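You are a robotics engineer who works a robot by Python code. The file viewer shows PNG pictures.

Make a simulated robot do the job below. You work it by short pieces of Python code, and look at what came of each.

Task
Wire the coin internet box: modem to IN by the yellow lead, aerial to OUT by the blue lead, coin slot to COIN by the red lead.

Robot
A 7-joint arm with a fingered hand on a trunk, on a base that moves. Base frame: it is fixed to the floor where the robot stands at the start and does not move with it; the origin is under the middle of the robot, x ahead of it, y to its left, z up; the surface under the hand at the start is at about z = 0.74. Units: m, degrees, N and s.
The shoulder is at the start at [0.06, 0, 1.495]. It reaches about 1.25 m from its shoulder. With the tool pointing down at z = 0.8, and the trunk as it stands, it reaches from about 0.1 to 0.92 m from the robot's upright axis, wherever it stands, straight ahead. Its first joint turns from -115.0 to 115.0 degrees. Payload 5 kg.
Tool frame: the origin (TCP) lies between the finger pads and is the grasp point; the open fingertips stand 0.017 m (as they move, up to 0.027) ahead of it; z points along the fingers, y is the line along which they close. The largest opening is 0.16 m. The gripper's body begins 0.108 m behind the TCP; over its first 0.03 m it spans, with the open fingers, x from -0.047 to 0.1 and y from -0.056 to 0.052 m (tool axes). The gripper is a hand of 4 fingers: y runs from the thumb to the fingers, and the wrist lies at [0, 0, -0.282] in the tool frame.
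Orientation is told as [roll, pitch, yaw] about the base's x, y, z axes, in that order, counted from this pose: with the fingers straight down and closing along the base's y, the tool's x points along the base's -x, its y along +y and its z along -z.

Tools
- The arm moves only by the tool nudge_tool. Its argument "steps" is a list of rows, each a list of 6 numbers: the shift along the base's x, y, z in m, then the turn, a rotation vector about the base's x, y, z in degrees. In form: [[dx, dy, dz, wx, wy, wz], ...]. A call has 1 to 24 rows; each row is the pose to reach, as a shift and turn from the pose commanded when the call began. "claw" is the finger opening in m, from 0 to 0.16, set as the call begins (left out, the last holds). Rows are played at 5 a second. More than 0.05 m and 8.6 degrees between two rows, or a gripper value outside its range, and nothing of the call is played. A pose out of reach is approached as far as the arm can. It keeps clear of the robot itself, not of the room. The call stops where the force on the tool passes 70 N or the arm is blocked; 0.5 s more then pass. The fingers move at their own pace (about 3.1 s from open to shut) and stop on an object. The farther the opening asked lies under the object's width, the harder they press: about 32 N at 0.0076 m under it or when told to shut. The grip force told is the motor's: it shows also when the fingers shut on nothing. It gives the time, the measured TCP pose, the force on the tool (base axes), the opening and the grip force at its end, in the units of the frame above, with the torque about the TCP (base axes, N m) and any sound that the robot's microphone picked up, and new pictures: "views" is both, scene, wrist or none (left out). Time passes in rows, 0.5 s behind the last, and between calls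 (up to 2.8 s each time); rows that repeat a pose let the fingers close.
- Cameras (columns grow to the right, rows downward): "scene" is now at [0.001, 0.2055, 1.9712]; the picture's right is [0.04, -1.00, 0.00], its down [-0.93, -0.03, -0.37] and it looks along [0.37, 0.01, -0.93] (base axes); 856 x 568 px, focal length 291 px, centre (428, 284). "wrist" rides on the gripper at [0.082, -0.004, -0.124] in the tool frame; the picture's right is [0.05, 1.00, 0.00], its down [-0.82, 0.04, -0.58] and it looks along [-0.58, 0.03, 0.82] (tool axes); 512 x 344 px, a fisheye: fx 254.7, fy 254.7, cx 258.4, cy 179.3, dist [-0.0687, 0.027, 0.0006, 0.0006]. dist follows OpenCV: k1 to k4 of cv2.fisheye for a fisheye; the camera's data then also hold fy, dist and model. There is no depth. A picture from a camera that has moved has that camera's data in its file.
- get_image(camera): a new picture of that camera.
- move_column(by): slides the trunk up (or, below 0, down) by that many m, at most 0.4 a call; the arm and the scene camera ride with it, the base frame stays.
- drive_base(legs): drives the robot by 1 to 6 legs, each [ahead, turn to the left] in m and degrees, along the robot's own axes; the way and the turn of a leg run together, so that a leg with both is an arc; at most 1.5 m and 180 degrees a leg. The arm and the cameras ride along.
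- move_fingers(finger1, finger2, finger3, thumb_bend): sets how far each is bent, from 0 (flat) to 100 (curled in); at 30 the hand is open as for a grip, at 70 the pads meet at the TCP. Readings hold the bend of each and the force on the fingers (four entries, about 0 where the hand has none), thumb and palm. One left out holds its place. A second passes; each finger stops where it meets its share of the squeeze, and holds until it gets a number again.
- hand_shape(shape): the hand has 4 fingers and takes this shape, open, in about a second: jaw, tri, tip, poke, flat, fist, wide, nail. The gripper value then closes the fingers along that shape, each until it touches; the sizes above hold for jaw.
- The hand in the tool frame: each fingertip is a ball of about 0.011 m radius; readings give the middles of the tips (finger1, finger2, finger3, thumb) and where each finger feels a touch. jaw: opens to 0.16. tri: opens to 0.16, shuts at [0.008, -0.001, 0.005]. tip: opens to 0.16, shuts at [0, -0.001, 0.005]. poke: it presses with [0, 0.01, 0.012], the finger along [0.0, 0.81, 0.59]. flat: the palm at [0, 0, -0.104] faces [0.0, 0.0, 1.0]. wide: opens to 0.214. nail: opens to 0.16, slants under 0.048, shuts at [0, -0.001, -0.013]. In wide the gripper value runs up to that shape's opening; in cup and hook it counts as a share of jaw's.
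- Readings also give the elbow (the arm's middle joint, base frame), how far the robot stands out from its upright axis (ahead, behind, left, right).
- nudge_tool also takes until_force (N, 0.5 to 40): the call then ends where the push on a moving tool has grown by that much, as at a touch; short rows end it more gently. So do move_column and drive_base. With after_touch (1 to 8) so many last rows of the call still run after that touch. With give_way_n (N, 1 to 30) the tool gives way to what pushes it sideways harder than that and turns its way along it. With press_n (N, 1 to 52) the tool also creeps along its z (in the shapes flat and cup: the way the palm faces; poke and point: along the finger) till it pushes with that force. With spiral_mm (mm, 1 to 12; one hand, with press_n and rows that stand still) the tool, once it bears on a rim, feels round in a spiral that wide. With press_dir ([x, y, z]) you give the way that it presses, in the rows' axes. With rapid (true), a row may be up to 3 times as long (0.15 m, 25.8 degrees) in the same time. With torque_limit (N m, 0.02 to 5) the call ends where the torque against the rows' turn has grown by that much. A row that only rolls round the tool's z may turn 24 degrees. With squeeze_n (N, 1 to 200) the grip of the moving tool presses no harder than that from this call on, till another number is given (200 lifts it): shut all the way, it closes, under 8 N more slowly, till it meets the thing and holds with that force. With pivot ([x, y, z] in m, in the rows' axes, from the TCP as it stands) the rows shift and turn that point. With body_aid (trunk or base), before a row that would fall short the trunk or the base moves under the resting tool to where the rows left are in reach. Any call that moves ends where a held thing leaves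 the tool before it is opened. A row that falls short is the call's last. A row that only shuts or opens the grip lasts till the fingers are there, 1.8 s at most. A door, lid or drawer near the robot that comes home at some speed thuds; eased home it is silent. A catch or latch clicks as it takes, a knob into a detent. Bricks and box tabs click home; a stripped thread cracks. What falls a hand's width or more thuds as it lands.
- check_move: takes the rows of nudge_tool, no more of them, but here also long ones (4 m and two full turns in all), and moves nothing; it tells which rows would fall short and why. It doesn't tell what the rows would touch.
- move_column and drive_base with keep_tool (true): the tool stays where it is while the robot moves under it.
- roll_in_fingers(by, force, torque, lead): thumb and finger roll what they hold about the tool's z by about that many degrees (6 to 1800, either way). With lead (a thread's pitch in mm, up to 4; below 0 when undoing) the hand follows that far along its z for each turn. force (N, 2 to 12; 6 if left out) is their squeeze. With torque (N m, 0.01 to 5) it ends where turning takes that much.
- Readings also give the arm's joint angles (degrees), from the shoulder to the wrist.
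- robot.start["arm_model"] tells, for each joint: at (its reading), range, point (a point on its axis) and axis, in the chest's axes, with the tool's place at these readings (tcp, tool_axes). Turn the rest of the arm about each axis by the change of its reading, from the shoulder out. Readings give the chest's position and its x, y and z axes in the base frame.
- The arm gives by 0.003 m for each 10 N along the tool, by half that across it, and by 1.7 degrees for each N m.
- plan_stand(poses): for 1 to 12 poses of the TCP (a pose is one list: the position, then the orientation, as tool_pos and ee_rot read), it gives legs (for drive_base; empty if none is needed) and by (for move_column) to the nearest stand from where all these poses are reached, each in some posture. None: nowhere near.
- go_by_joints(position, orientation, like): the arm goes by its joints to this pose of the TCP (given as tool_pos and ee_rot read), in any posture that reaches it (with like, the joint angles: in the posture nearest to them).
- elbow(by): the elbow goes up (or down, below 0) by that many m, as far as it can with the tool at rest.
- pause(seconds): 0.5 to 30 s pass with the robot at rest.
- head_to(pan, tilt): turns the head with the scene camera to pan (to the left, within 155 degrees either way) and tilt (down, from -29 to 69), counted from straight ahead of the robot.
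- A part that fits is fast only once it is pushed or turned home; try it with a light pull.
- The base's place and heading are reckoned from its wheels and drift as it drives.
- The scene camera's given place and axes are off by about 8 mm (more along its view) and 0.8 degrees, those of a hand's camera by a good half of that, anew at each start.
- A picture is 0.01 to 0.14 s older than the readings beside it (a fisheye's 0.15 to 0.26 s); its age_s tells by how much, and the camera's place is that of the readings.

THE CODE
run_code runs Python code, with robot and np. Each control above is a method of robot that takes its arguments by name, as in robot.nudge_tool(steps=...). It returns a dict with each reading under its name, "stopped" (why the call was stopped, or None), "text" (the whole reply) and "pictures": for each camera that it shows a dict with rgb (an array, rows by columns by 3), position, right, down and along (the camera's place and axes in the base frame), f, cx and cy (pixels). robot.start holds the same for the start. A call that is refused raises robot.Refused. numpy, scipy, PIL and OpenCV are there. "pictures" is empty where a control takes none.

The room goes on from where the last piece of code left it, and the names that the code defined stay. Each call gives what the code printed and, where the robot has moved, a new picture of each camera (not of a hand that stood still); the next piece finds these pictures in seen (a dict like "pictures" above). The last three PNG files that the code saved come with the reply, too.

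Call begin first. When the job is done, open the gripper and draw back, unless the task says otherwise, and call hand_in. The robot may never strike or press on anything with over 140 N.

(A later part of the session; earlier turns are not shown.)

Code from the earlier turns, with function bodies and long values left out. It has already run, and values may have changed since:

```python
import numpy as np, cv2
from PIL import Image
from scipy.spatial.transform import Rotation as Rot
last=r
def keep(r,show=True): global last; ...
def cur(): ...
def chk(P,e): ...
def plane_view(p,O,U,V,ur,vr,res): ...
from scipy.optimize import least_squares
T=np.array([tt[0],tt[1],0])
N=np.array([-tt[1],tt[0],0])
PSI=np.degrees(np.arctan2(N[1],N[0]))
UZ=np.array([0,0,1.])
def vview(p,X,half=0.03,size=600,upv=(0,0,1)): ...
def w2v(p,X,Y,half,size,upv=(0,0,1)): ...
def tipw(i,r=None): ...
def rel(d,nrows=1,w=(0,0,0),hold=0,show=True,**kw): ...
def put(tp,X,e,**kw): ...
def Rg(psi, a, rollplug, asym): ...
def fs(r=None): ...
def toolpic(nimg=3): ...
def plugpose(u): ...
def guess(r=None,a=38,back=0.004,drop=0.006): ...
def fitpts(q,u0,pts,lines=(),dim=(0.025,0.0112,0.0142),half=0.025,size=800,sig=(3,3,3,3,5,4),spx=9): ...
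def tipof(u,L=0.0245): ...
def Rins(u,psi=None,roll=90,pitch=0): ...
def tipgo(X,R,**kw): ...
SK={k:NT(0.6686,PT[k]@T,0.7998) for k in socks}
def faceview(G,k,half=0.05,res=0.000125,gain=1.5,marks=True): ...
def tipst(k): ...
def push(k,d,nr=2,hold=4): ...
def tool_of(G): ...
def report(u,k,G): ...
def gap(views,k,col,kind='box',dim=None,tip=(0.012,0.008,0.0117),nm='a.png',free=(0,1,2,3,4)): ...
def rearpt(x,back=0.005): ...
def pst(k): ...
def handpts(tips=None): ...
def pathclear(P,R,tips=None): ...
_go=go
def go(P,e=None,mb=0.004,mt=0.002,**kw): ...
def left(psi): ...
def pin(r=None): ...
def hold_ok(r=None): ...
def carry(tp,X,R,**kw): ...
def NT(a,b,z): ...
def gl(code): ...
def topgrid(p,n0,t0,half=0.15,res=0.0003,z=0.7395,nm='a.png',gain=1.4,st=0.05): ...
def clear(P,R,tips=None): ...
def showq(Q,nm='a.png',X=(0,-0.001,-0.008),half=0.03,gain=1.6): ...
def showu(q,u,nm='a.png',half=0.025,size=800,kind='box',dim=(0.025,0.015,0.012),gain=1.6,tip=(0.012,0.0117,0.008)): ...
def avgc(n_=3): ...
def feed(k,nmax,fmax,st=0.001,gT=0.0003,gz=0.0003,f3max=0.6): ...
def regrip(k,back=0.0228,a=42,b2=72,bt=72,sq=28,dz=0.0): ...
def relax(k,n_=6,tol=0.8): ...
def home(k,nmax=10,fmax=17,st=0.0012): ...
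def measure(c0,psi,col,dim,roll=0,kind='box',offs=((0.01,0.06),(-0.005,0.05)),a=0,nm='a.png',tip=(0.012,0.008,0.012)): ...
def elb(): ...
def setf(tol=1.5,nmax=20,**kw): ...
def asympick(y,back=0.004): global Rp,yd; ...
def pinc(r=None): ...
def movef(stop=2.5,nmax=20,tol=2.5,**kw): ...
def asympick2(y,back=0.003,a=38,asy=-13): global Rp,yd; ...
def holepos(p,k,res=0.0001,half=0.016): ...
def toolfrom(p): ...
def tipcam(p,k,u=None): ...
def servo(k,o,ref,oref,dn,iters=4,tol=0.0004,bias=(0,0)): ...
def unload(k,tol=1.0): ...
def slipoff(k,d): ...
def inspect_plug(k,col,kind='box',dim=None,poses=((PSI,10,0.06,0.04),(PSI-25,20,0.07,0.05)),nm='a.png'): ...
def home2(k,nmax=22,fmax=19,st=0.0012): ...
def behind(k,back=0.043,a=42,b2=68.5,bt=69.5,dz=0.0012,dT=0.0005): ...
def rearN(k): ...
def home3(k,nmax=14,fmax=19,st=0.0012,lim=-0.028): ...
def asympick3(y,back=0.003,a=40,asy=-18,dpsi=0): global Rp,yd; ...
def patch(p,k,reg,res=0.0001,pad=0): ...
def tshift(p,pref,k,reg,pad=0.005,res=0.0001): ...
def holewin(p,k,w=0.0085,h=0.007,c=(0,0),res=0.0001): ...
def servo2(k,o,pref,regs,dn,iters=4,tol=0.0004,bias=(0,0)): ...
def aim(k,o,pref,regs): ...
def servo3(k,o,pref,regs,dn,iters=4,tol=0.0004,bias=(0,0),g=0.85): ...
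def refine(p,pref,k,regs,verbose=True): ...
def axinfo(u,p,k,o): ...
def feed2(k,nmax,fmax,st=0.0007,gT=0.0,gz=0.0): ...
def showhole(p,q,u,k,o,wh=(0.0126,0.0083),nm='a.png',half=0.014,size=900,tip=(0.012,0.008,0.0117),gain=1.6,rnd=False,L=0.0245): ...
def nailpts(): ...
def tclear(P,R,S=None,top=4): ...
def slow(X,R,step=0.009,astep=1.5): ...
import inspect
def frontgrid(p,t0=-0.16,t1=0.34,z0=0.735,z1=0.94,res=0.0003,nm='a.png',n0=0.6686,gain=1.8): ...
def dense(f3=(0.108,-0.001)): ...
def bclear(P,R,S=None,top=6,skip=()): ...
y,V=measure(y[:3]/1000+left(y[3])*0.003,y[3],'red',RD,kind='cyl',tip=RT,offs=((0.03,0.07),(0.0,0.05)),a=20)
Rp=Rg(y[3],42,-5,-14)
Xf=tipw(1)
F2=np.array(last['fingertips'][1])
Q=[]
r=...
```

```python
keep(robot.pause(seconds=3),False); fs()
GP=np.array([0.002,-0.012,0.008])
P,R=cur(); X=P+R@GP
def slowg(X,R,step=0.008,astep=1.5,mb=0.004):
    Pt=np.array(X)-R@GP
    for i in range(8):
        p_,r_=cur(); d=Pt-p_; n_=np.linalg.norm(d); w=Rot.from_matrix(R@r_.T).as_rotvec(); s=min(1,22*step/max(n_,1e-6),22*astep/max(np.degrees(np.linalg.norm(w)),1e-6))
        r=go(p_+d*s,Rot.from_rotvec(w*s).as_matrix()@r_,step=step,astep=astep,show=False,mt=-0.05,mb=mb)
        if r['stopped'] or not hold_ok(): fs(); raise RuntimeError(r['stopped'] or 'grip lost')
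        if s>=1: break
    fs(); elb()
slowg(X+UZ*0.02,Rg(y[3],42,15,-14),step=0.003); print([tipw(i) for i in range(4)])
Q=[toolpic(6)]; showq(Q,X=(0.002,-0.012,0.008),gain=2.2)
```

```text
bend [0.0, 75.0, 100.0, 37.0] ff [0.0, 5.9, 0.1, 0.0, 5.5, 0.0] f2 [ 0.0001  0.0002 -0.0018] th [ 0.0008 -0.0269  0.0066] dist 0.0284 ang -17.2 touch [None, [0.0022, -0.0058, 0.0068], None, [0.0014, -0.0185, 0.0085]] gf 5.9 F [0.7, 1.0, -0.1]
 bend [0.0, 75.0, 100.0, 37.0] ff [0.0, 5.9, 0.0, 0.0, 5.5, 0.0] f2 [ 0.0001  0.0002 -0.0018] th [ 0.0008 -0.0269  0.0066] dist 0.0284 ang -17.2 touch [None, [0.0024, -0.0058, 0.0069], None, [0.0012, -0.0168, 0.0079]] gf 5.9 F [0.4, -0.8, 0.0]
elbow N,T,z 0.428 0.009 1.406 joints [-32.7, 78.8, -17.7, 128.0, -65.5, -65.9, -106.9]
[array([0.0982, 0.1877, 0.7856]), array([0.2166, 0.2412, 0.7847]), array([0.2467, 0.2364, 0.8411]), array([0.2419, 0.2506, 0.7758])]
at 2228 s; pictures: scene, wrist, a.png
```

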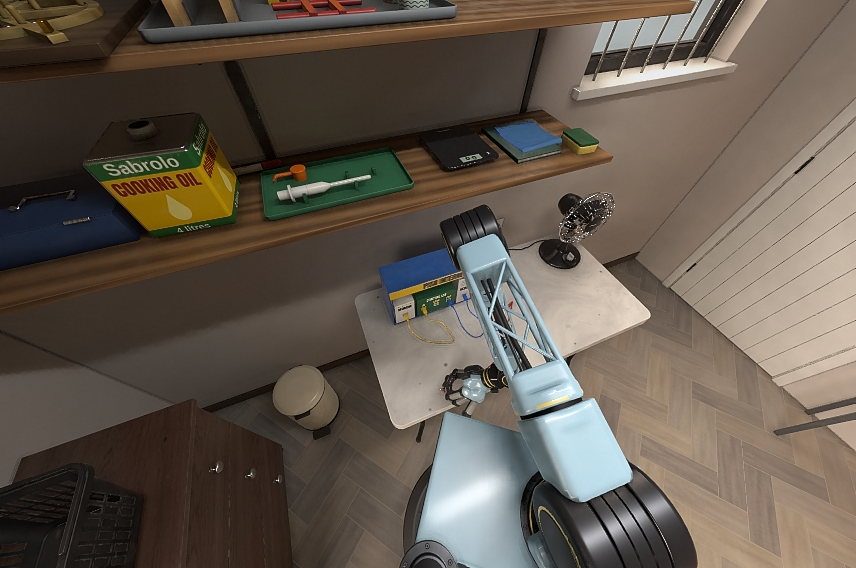

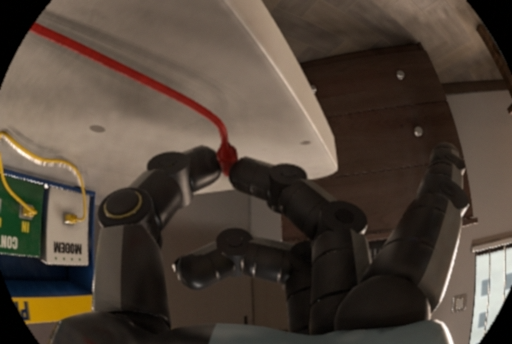

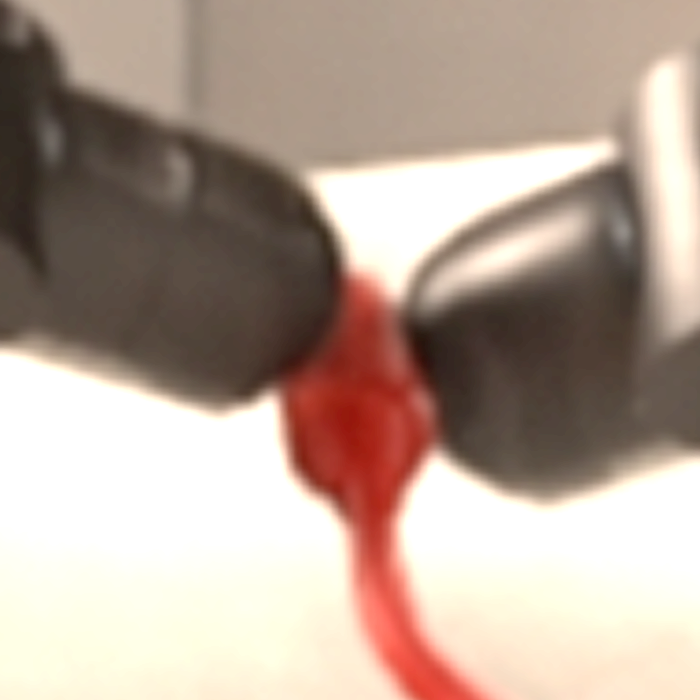

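```python
slowg(NT(0.41,-0.03,0.785),Rg(95,42,15,-14))
slowg(NT(0.49,0.02,0.805),Rg(65,42,15,-14))
slowg(NT(0.565,0.051,0.815),Rg(PSI,42,15,-14))
Q=[toolpic(6)]; showq(Q,X=(0.002,-0.012,0.008),gain=2.0); print([tipw(i) for i in range(4)])
```

```text
bend [0.0, 75.0, 100.0, 37.0] ff [0.1, 5.8, 0.0, 0.1, 5.6, 0.1] f2 [ 0.0001  0.0002 -0.0018] th [ 0.     -0.0277  0.0058] dist 0.0289 ang -15.2 touch [None, [0.0022, -0.0054, 0.007], None, [0.0017, -0.0174, 0.0084]] gf 5.8 F [0.2, 0.9, -0.4]
elbow N,T,z 0.424 0.024 1.437 joints [-30.4, 75.2, -15.0, 125.2, -58.7, -63.0, -96.2]
 bend [0.0, 75.0, 100.0, 37.0] ff [0.1, 5.9, 0.0, 0.1, 5.5, 0.0] f2 [ 0.0001  0.0002 -0.0018] th [ 0.     -0.0277  0.0058] dist 0.0289 ang -15.2 touch [None, [0.0025, -0.0063, 0.0071], None, [0.0023, -0.0172, 0.0077]] gf 5.5 F [-0.3, 0.5, 0.2]
elbow N,T,z 0.415 0.028 1.48 joints [-29.5, 70.7, -9.9, 125.7, -35.0, -58.9, -85.2]
 bend [0.0, 75.0, 100.0, 37.0] ff [0.0, 5.9, 0.1, 0.1, 5.4, 0.0] f2 [ 0.0001  0.0002 -0.0018] th [ 0.     -0.0277  0.0058] dist 0.0289 ang -15.2 touch [None, [0.0023, -0.0059, 0.0072], None, [0.0016, -0.0171, 0.0086]] gf 6.0 F [-0.1, -1.0, -0.9]
elbow N,T,z 0.414 -0.013 1.498 joints [-33.8, 68.2, -5.6, 121.0, -6.7, -49.9, -76.9]
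[array([0.3807, 0.4085, 0.8245]), array([0.4687, 0.3129, 0.8234]), array([0.4738, 0.2829, 0.8798]), array([0.486 , 0.2912, 0.8156])]
at 2239 s; pictures: scene, wrist, a.png
```

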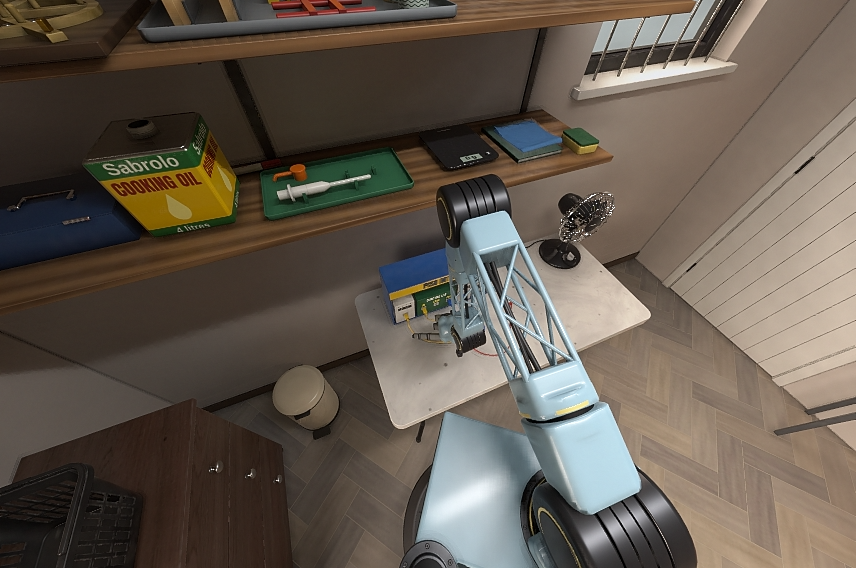

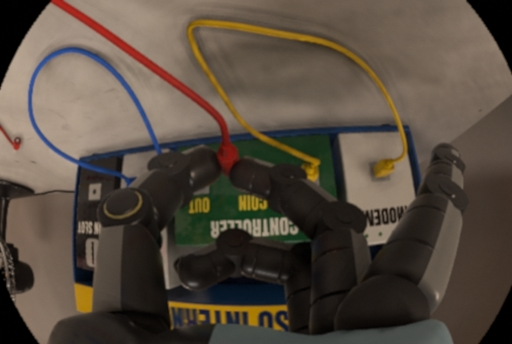

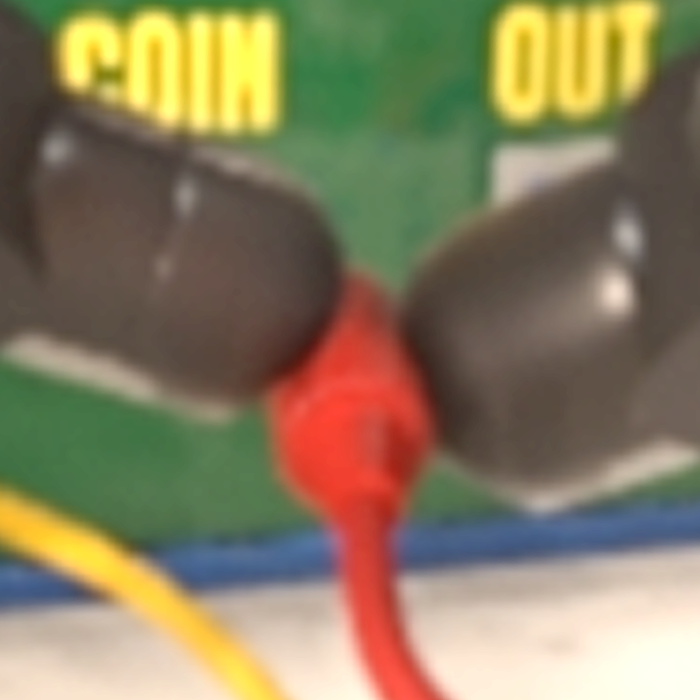

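```python
tt=[]
for i in range(12):
    r=robot.pause(seconds=0.5); tt.append([r['touch'][1],r['touch'][3]])
keep(r,False); tt=np.array(tt); tm=tt.mean(0); print(tm,tt.std(0),np.linalg.norm(tm[0]-tm[1]))
q=toolpic(8); XV=np.array([0.002,-0.012,0.008])
im=vview(q,XV,0.016,960,(-1,0,0)).astype(float)
a=np.clip(255*(im/255*1.9)**0.9,0,255).astype(np.uint8)
g=im[...,0]; g=np.clip((g-40)/110*255,0,255).astype(np.uint8)
g2=np.clip((im[...,1]-10)/60*255,0,255).astype(np.uint8)
Image.fromarray(np.hstack([a,np.dstack([g2]*3)])).save('a.png')
```

```text
[[ 0.0019 -0.006   0.0069]
 [ 0.002  -0.017   0.0079]] [[0.0004 0.0003 0.0004]
 [0.0003 0.0005 0.0003]] 0.01103224440749328
at 2245 s; pictures: scene, wrist, a.png
```

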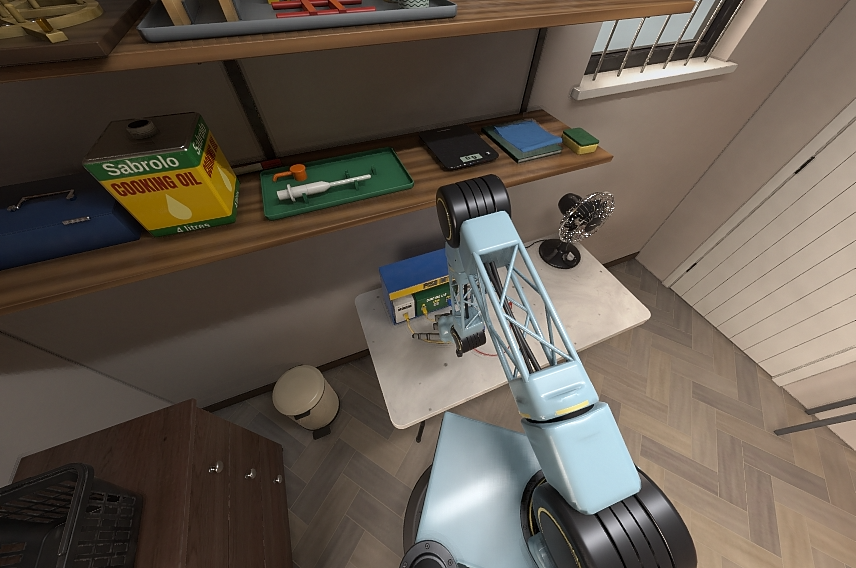

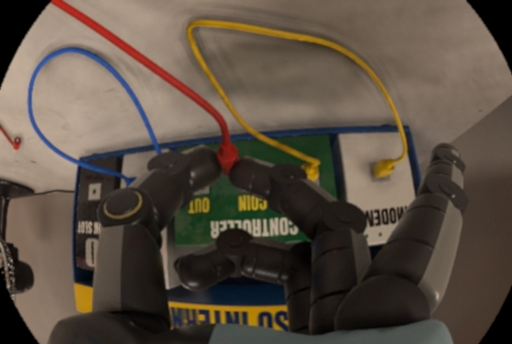

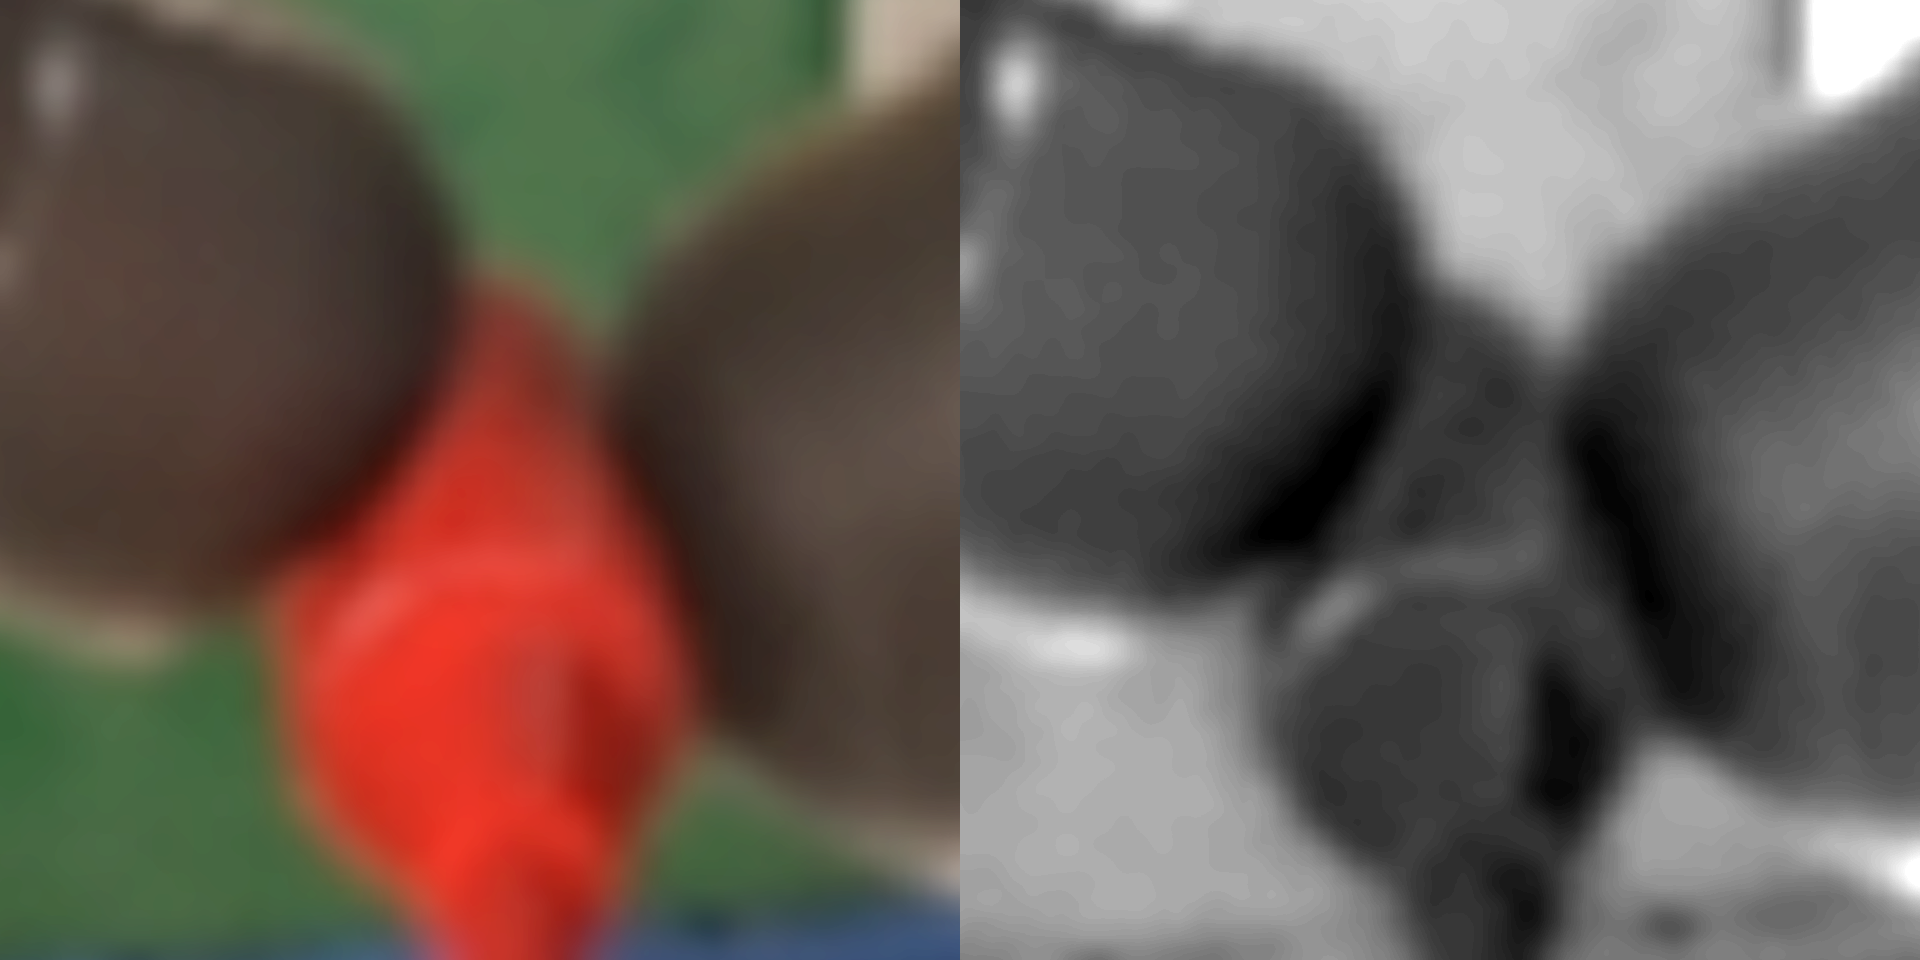

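```python
def ring(x,r,m=72):
    a=np.linspace(0,2*np.pi,m,endpoint=False); return np.stack([np.full(m,x),r*np.cos(a),r*np.sin(a)],1)
def dpoly(Pp,v):
    A=Pp;B=np.roll(Pp,-1,0);d=B-A;s=np.clip(((v-A)*d).sum(1)/np.maximum((d*d).sum(1),1e-12),0,1);e=np.linalg.norm(A+d*s[:,None]-v,axis=1).min()
    return e*(-1 if cv2.pointPolygonTest(Pp.astype(np.float32),(float(v[0]),float(v[1])),False)>0 else 1)
from scipy.spatial import ConvexHull
def fitround(q,u0,sil=(),rear=(),bootc=None,mid=None,half=0.016,size=960,sig=(4,4,4,1e-3,6,6),spx=10,Rb=0.006,ax0=None):
    def f(z):
        c,R=plugpose(z); pr=lambda Y:w2v(q,XV,c+Y@R.T,half,size,(-1,0,0))
        H=pr(np.concatenate([ring(-0.0125,Rb),ring(0.0125,Rb)])); H=H[ConvexHull(H).vertices]; Rr=pr(ring(-0.0125,Rb-0.0004))
        o=[dpoly(H,np.array(v,float))/spx for v in sil]+[dpoly(Rr,np.array(v,float))/(spx*1.5) for v in rear]
        if bootc is not None: o+=list((pr(np.array([[-0.0235,0,0]]))[0]-bootc)/(spx*2))
        if mid is not None:
            e=R.T@(mid-c); o+=[e[1]/0.0008,e[2]/0.0008]
            if ax0 is not None: o+=[(e[0]-ax0)/0.002]
        return np.concatenate([o,(z-u0)/np.array(sig)])
    s=least_squares(f,u0,diff_step=None,x_scale=1.0); cov=np.linalg.inv(s.jac.T@s.jac)
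    c,R=plugpose(s.x); print('held',s.x.round(2),'sd',np.sqrt(np.diag(cov)).round(2),'res',s.fun.round(1),'pinch along axis',None if mid is None else (R.T@(mid-c)*1000).round(1)); return s.x
def showround(q,u,half=0.016,size=960,nm='a.png',gain=1.9):
    c,R=plugpose(u); im=vview(q,XV,half,size,(-1,0,0)).astype(float); im=np.clip(255*(im/255*gain)**0.9,0,255).astype(np.uint8).copy()
    for x,r_,col in((-0.0125,0.006,(0,255,0)),(0.0125,0.006,(0,255,0)),(0.0215,0.00275,(0,255,255)),(-0.0235,0.003,(255,0,255))):
        cv2.polylines(im,[np.round(w2v(q,XV,c+ring(x,r_)@R.T,half,size,(-1,0,0))*16).astype(np.int32)],True,col,1,cv2.LINE_AA,4)
    Image.fromarray(im).save(nm)
c0=tm.mean(0)+plugpose([0,0,0,-14,40,0])[1][:,0]*0.004
u0=np.array(list(c0*1000)+[-14,40,0.])
uh=fitround(q,u0,sil=[(275,610),(285,710),(320,815),(370,865),(660,800),(695,715),(490,278),(540,300),(585,360)],rear=[(345,615),(480,555),(570,562)],bootc=np.array([525,895]),mid=tm.mean(0),ax0=-0.004)
showround(q,uh)
```

```text
held [  5.   -11.11   8.09 -14.    34.83  -5.89] sd [0.71 0.21 1.05 0.   0.94 1.06] res [ 0.2  0.6  0.2  0.3  0.2  1.  -0.9 -0.1  0.4  0.4 -0.1  0.2  0.2 -0.5  0.   2.9  3.   1.5 -0.1 -0.5  0.  -0.9 -1. ] pinch along axis [2.1 0.  2.4]
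at 2245 s; pictures: a.png
```

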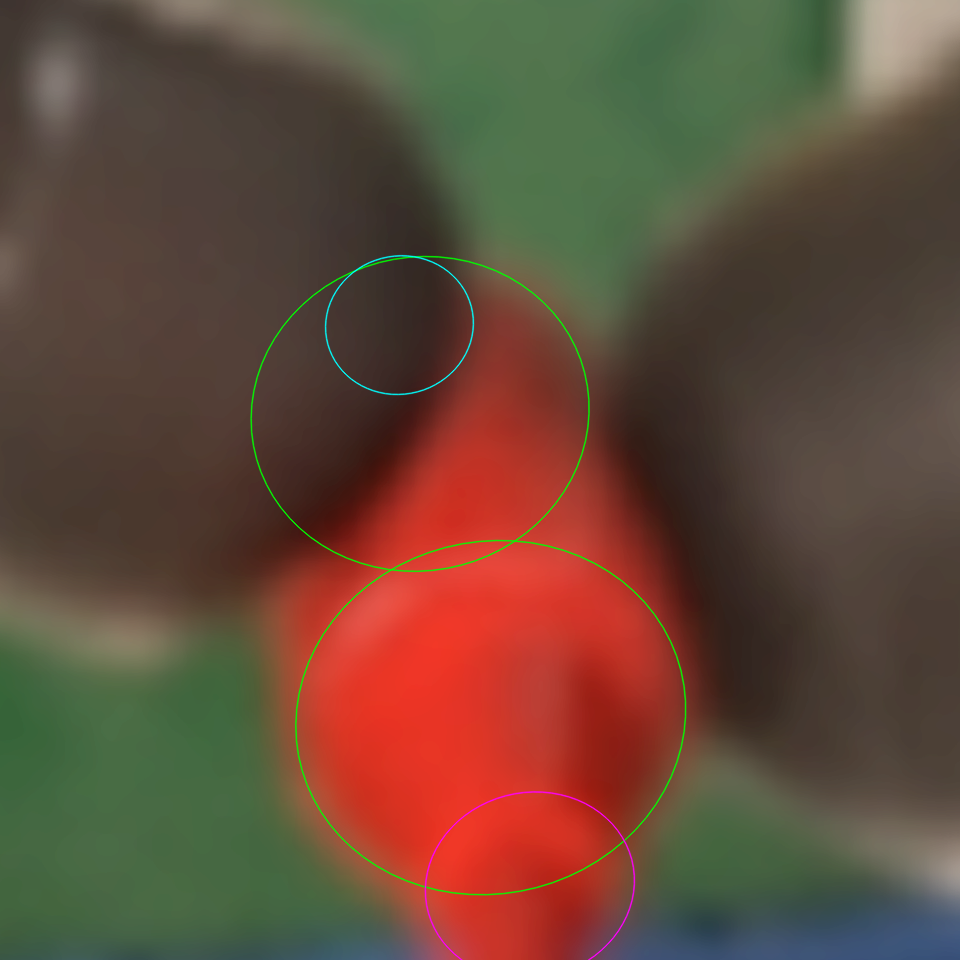

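```python
src=inspect.getsource(fitround).replace("o+=[e[1]/0.0008,e[2]/0.0008]","o+=[e[1]/0.0008,(e[2]-ez)/0.0008]").replace("ax0=None):","ax0=None,ez=0.0024):")
exec(src)
for Rb in (0.006,0.0063):
    uh=fitround(q,u0,sil=[(275,610),(285,710),(320,815),(370,865),(660,800),(695,715),(490,278),(540,300),(585,360)],rear=[(345,615),(480,555),(570,562)],bootc=np.array([525,895]),mid=tm.mean(0),ax0=-0.004,Rb=Rb)
    c,R=plugpose(uh); print(' tip',tipof(uh,0.0215),w2v(q,XV,tipof(uh,0.0215),0.016,960,(-1,0,0)),'axis',R[:,0])
showround(q,uh)
def tipof(u,L=0.0215):
    c,R=plugpose(u); return c+R[:,0]*L
def densef():
    S=handpts(); D={s[2]:s for s in S}
    def add(a,b,nm):
        for s in np.linspace(0,1,5)[1:-1]: S.append((a[0]*(1-s)+b[0]*s,a[1]*(1-s)+b[1]*s,nm))
    thd=(np.array([0,-0.047,-0.014]),0.014,'thd'); S.append(thd); add(D['th'],thd,'thumb d'); add(thd,D['thk'],'thumb p')
    for i in '123': add(D['f'+i],D['dip'+i],'d'+i); add(D['dip'+i],D['pip'+i],'m'+i)
    return S
for roll in (-10,0,10,15,20,30,40):
    R=Rins(uh,roll=roll); P=SK['COIN']+N*0.006-R@tipof(uh)
    print(roll,bclear(P,R,densef(),top=5),'f1 z',round((P+R@np.array(last['fingertips'][0]))[2],3))
```

```text
held [  4.06 -11.3    9.75 -14.    34.61  -5.96] sd [0.71 0.21 1.05 0.   0.95 1.14] res [ 0.4  0.8  0.3  0.4  0.4  1.3 -0.5  0.2  0.5  0.6  0.1  0.5  0.1 -0.4  0.5  0.9  2.2  1.3 -0.1 -0.   0.  -0.9 -1. ] pinch along axis [0.3 0.4 3.1]
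 tip [-0.0135 -0.0105  0.0221] [[401.4792 327.7214]] axis [-0.8185  0.0359  0.5733]
held [  3.37 -11.39  10.97 -14.    34.95  -5.58] sd [0.71 0.22 1.04 0.   0.96 1.15] res [-0.4  0.2 -0.2 -0.2 -0.4  0.4 -0.8 -0.   0.3  0.1 -0.5 -0.2  0.4 -0.7  0.9  1.6  1.5  1.1 -0.1  0.3  0.  -0.8 -0.9] pinch along axis [-0.9  0.7  3.7]
 tip [-0.0142 -0.0105  0.0234] [[396.717  332.8022]] axis [-0.8158  0.0435  0.5767]
-10 [(-4.8, 'pIN', 'm2'), (-2.6, 'bIN', 'm2'), (3.4, 'ctrl', 'th'), (3.8, 'table', 'f1'), (9.0, 'comp', 'dip3')] f1 z 0.755
0 [(1.8, 'pIN', 'dip2'), (3.4, 'ctrl', 'th'), (6.1, 'bmodem', 'd1'), (6.2, 'bIN', 'm2'), (7.8, 'comp', 'dip3')] f1 z 0.779
10 [(-1.6, 'bmodem', 'f1'), (3.4, 'ctrl', 'th'), (7.4, 'comp', 'dip3'), (8.6, 'pIN', 'dip2'), (8.9, 'pOUT', 'thd')] f1 z 0.803
15 [(3.4, 'ctrl', 'th'), (3.7, 'bmodem', 'f1'), (5.5, 'pOUT', 'thd'), (7.4, 'comp', 'dip3'), (10.1, 'bOUT', 'thd')] f1 z 0.815
20 [(2.2, 'pOUT', 'thd'), (3.4, 'ctrl', 'th'), (6.7, 'bOUT', 'thd'), (7.4, 'comp', 'dip3'), (14.0, 'bmodem', 'f1')] f1 z 0.827
30 [(-2.9, 'pOUT', 'thd'), (0.5, 'bOUT', 'thumb p'), (3.4, 'ctrl', 'th'), (7.5, 'comp', 'dip3'), (23.2, 'pIN', 'dip2')] f1 z 0.85
40 [(-7.3, 'bOUT', 'thumb p'), (-4.5, 'pOUT', 'thumb p'), (3.4, 'ctrl', 'th'), (8.0, 'comp', 'dip3'), (23.4, 'band', 'base3')] f1 z 0.872
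at 2245 s; pictures: a.png
```

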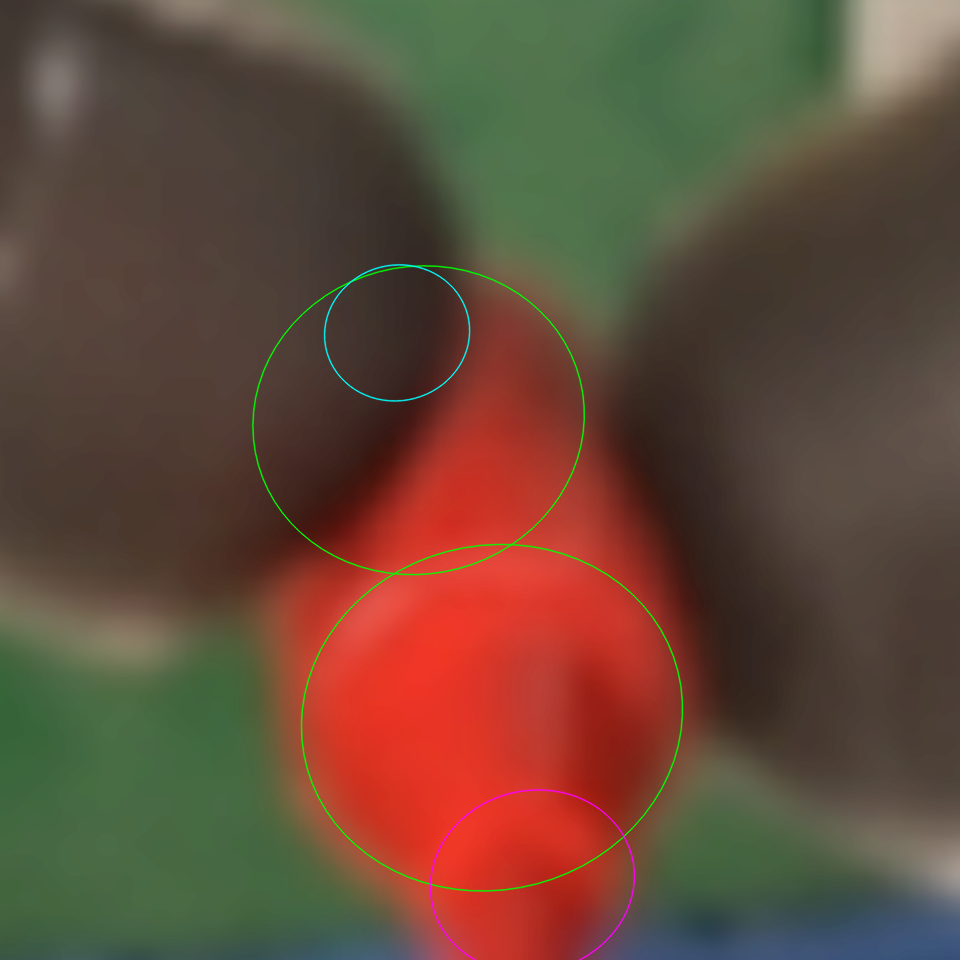

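```python
k='COIN'; uh=np.array([3.7,-11.35,10.4,-14,34.8,-5.8]); RI=Rins(uh,roll=15)
def tipto(k,dn,dt,dz,R,step=0.005,astep=1.5):
    P=SK[k]+N*dn+T*dt+UZ*dz-R@tipof(uh); print(bclear(P,R,densef(),top=3))
    r=_go(P,R,step=step,astep=astep,show=False); 
    if r['stopped'] or not hold_ok(): fs(); raise RuntimeError(r['stopped'] or 'grip')
    keep(robot.pause(seconds=0.6),False); tipst(k)
tipto(k,-0.05,0,0.003,RI); tipto(k,-0.022,0,0.0,RI); tipto(k,-0.016,-0.002,-0.010,RI,step=0.003); elb()
p0=avgc(6)
v=plane_view(p0,SK[k],T,UZ,(-0.08,0.08),(-0.03,0.07),0.0001).astype(float); v=np.clip(255*(v/255*1.7)**0.9,0,255).astype(np.uint8).copy()
for a in np.arange(-0.07,0.08,0.01): cv2.putText(v,'%d'%round(a*1000),(int((a+0.08)/0.0001)-10,20),0,0.5,(255,255,255)); cv2.line(v,(int((a+0.08)/0.0001),25),(int((a+0.08)/0.0001),40),(255,255,255))
for a in np.arange(-0.02,0.07,0.01): cv2.putText(v,'%d'%round(a*1000),(2,int((0.07-a)/0.0001)+5),0,0.5,(255,255,255)); cv2.line(v,(30,int((0.07-a)/0.0001)),(45,int((0.07-a)/0.0001)),(255,255,255))
Image.fromarray(v).save('a.png')
```

```text
[(37.0, 'bOUT', 'thumb d'), (42.3, 'bIN', 'dip2'), (44.5, 'pOUT', 'thumb d')]
 tip rel socket N,T,z mm -51.0 2.4 4.1  F N,T,z -0.0 0.5 -0.1  M 0.0 -0.04 0.02 ff [0.0, 6.0, 0.0, 0.0, 5.4, 0.0] snd []
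[(16.4, 'bOUT', 'thumb d'), (21.1, 'pOUT', 'thumb d'), (21.3, 'bIN', 'dip2')]
 tip rel socket N,T,z mm -21.0 -2.2 -0.4  F N,T,z -0.3 -0.2 -0.2  M -0.02 -0.03 0.03 ff [0.1, 5.9, 0.0, 0.1, 5.3, 0.1] snd []
[(10.2, 'bOUT', 'thd'), (11.5, 'bIN', 'dip2'), (15.7, 'pIN', 'dip2')]
 tip rel socket N,T,z mm -15.7 -1.6 -10.0  F N,T,z -0.1 -0.0 0.1  M -0.02 0.01 0.03 ff [0.0, 5.9, 0.0, 0.0, 5.3, 0.0] snd []
elbow N,T,z 0.413 0.005 1.492 joints [-31.8, 69.0, -4.7, 109.4, -17.2, -34.6, -75.7]
at 2251 s; pictures: scene, wrist, a.png
```

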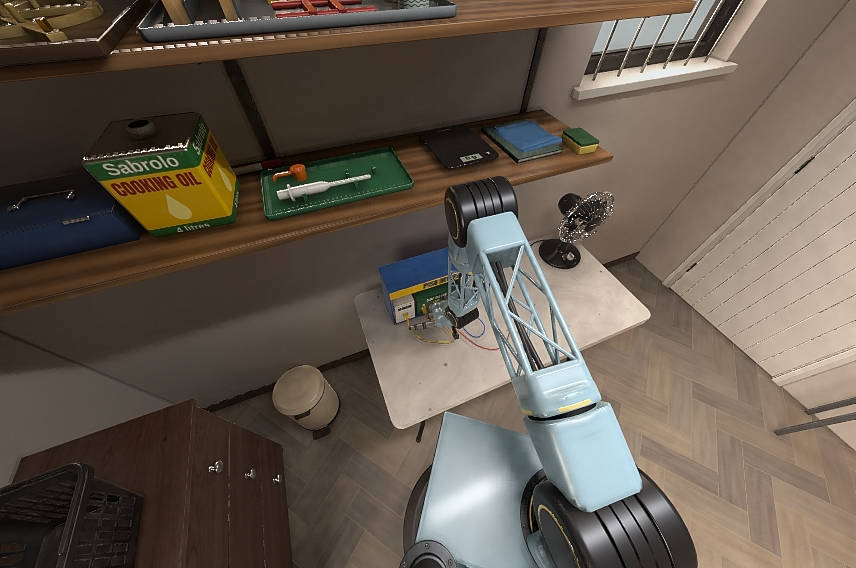

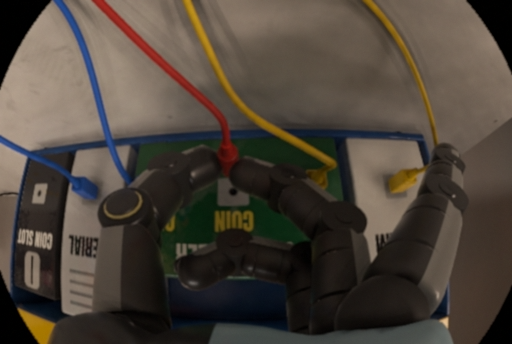

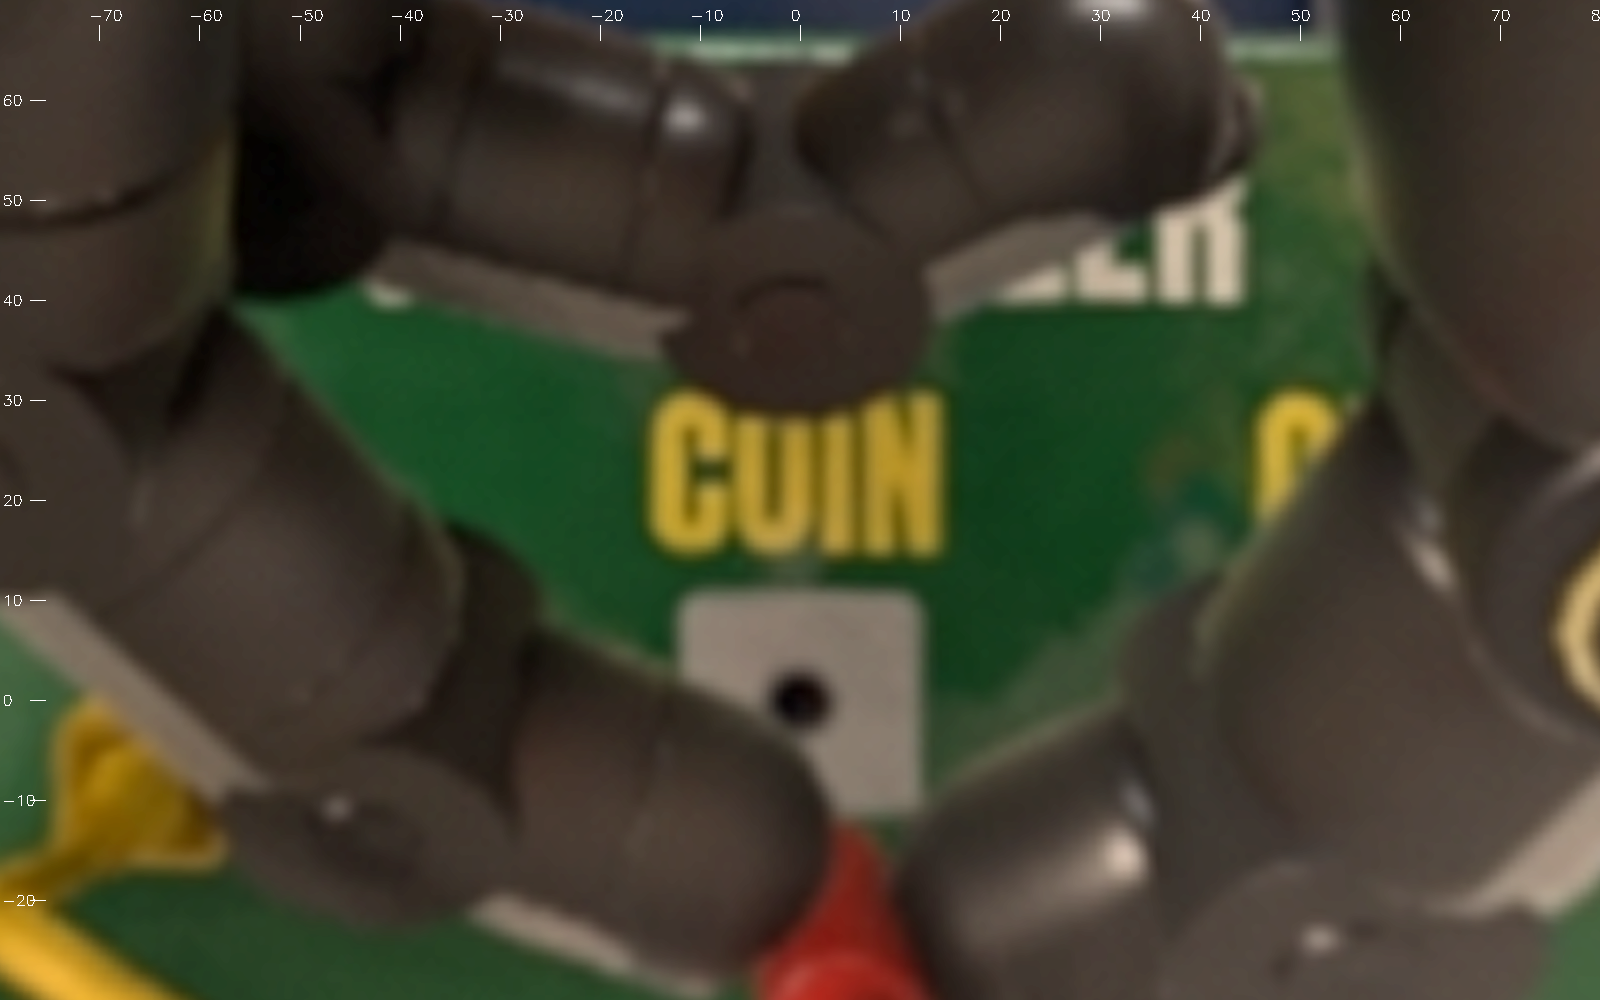

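```python
oo1=holewin(p0,k,0.0045,0.0042); pA=p0
tipto(k,-0.013,-0.0075,-0.007,RI,step=0.003); p0=avgc(6)
def facev(p,k,nm='a.png',w=0.05):
    v=plane_view(p,SK[k],T,UZ,(-w,w),(-0.02,0.06),0.0001).astype(float); v=np.clip(255*(v/255*1.7)**0.9,0,255).astype(np.uint8).copy()
    for a in np.arange(-w+0.01,w,0.01): cv2.putText(v,'%d'%round(a*1000),(int((a+w)/0.0001)-10,20),0,0.5,(255,255,255)); cv2.line(v,(int((a+w)/0.0001),25),(int((a+w)/0.0001),40),(255,255,255))
    for a in np.arange(-0.01,0.06,0.01): cv2.putText(v,'%d'%round(a*1000),(2,int((0.06-a)/0.0001)+5),0,0.5,(255,255,255)); cv2.line(v,(30,int((0.06-a)/0.0001)),(45,int((0.06-a)/0.0001)),(255,255,255))
    if nm: Image.fromarray(v).save(nm)
    return v
oo=holewin(p0,k,0.0045,0.0042)
tipto(k,-0.006,0,0,RI,step=0.002); p1=avgc(3)
Image.fromarray(np.hstack([facev(p0,k,None),facev(p1,k,None)])).save('a.png')
```

```text
COIN hole [-0.59 -0.72] size 7.4 6.7
[(8.1, 'bIN', 'dip2'), (11.8, 'pIN', 'dip2'), (14.4, 'bOUT', 'thd')]
 tip rel socket N,T,z mm -13.5 -5.2 -5.9  F N,T,z -0.4 0.0 -0.2  M -0.01 -0.02 0.03 ff [0.1, 5.9, 0.0, 0.0, 5.4, 0.0] snd []
COIN hole [-1.33  1.37] size 6.1 5.8
[(10.0, 'bOUT', 'thd'), (10.1, 'pOUT', 'thd'), (13.2, 'bmodem', 'f1')]
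 tip rel socket N,T,z mm -5.2 -2.5 -0.2  F N,T,z 0.2 0.2 -0.4  M -0.01 -0.02 -0.02 ff [0.0, 6.0, 0.0, 0.0, 5.4, 0.1] snd []
at 2255 s; pictures: scene, wrist, a.png
```

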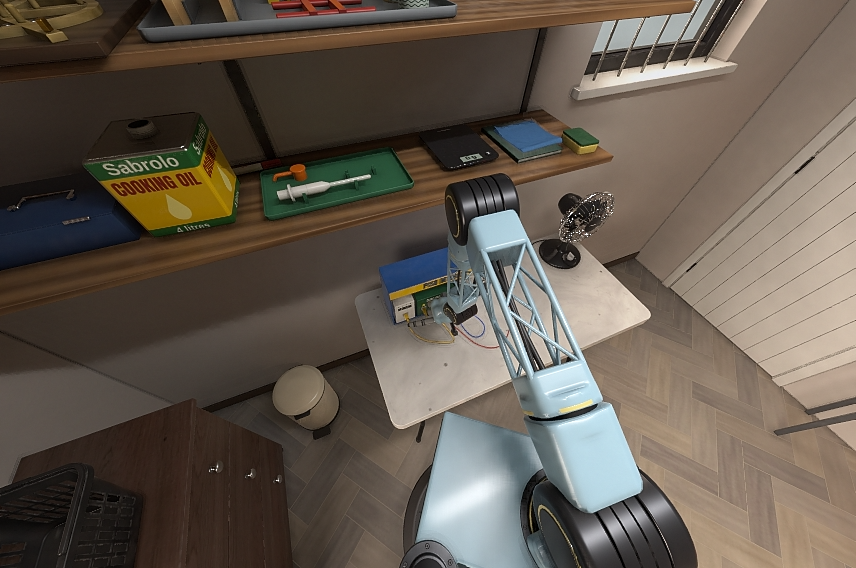

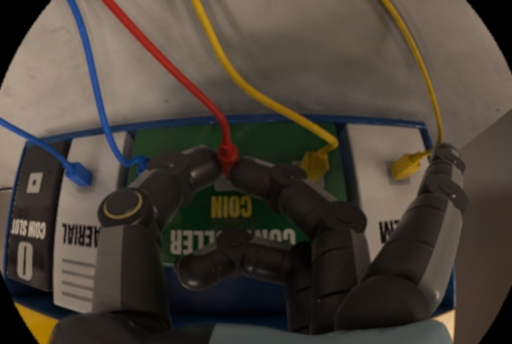

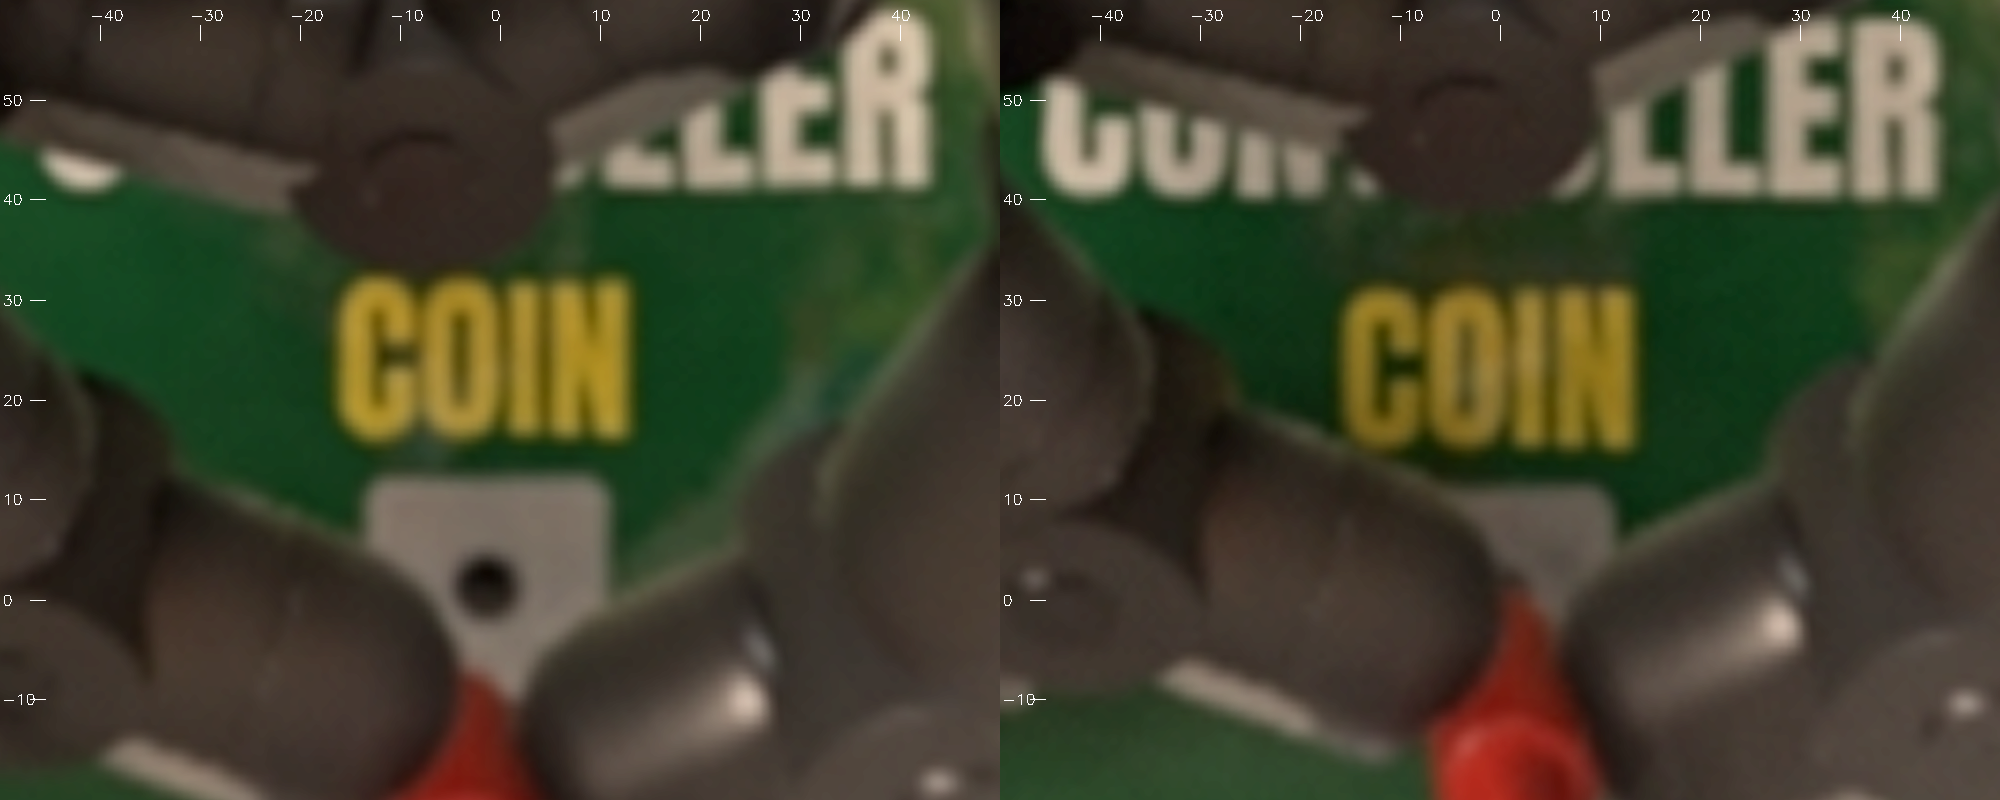

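```python
regs=[(-0.018,-0.001,0.018,0.033),(0.0,0.016,0.014,0.033),(0.003,0.014,0.008,0.016),(0.025,0.045,0.039,0.050),(0.012,0.026,0.039,0.048)]
m,p=servo3(k,oo,p0,regs,0.003,iters=6,tol=0.0003); tipst(k); axinfo(uh,p,k,oo)
q2=toolpic(4); showround(q2,uh,nm='b.png'); facev(p,k)
```

```text
refine [0.91, 0.98, 0.99, 0.99, 0.95] d [ 0.15  0.79  0.24 -0.17 -0.27  0.03] rms px 0.09
   miss N,T,z mm [-6.15 -1.64 -0.03]
   refine [0.86, 0.98, 0.99, 0.99, 0.96] d [-1.23  0.75  0.08 -0.21 -0.32  0.07] rms px 0.17
   miss N,T,z mm [-3.25 -0.28 -0.57]
   refine [0.85, 0.98, 0.96, 0.99, 0.96] d [-0.99 -0.11  0.19 -0.34 -0.24  0.04] rms px 0.13
   miss N,T,z mm [-3.19 -0.35  0.14]
   refine [0.86, 0.98, 0.98, 0.99, 0.96] d [-0.88  0.33  1.29 -0.03 -0.22  0.02] rms px 0.11
   miss N,T,z mm [-3.04  0.34 -0.03]
   refine [0.86, 0.98, 0.98, 0.99, 0.96] d [-0.67  0.38  1.14 -0.04 -0.26  0.02] rms px 0.1
   miss N,T,z mm [-2.81  0.47 -0.11]
   refine [0.86, 0.98, 0.98, 0.99, 0.96] d [-0.74  0.31  1.29 -0.05 -0.22  0.03] rms px 0.12
   miss N,T,z mm [-2.94  0.44 -0.05]
 tip rel socket N,T,z mm -3.4 0.3 -1.0  F N,T,z -0.4 -0.3 -0.2  M 0.01 0.01 0.0 ff [0.0, 5.9, 0.0, 0.0, 5.4, 0.0] snd []
tip [-2.94  0.44 -0.05] axis yaw(+T),pitch(+up) -0.2 0.1 y axis T,z -0.967 0.255
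at 2264 s; pictures: scene, wrist, b.png, a.png
```

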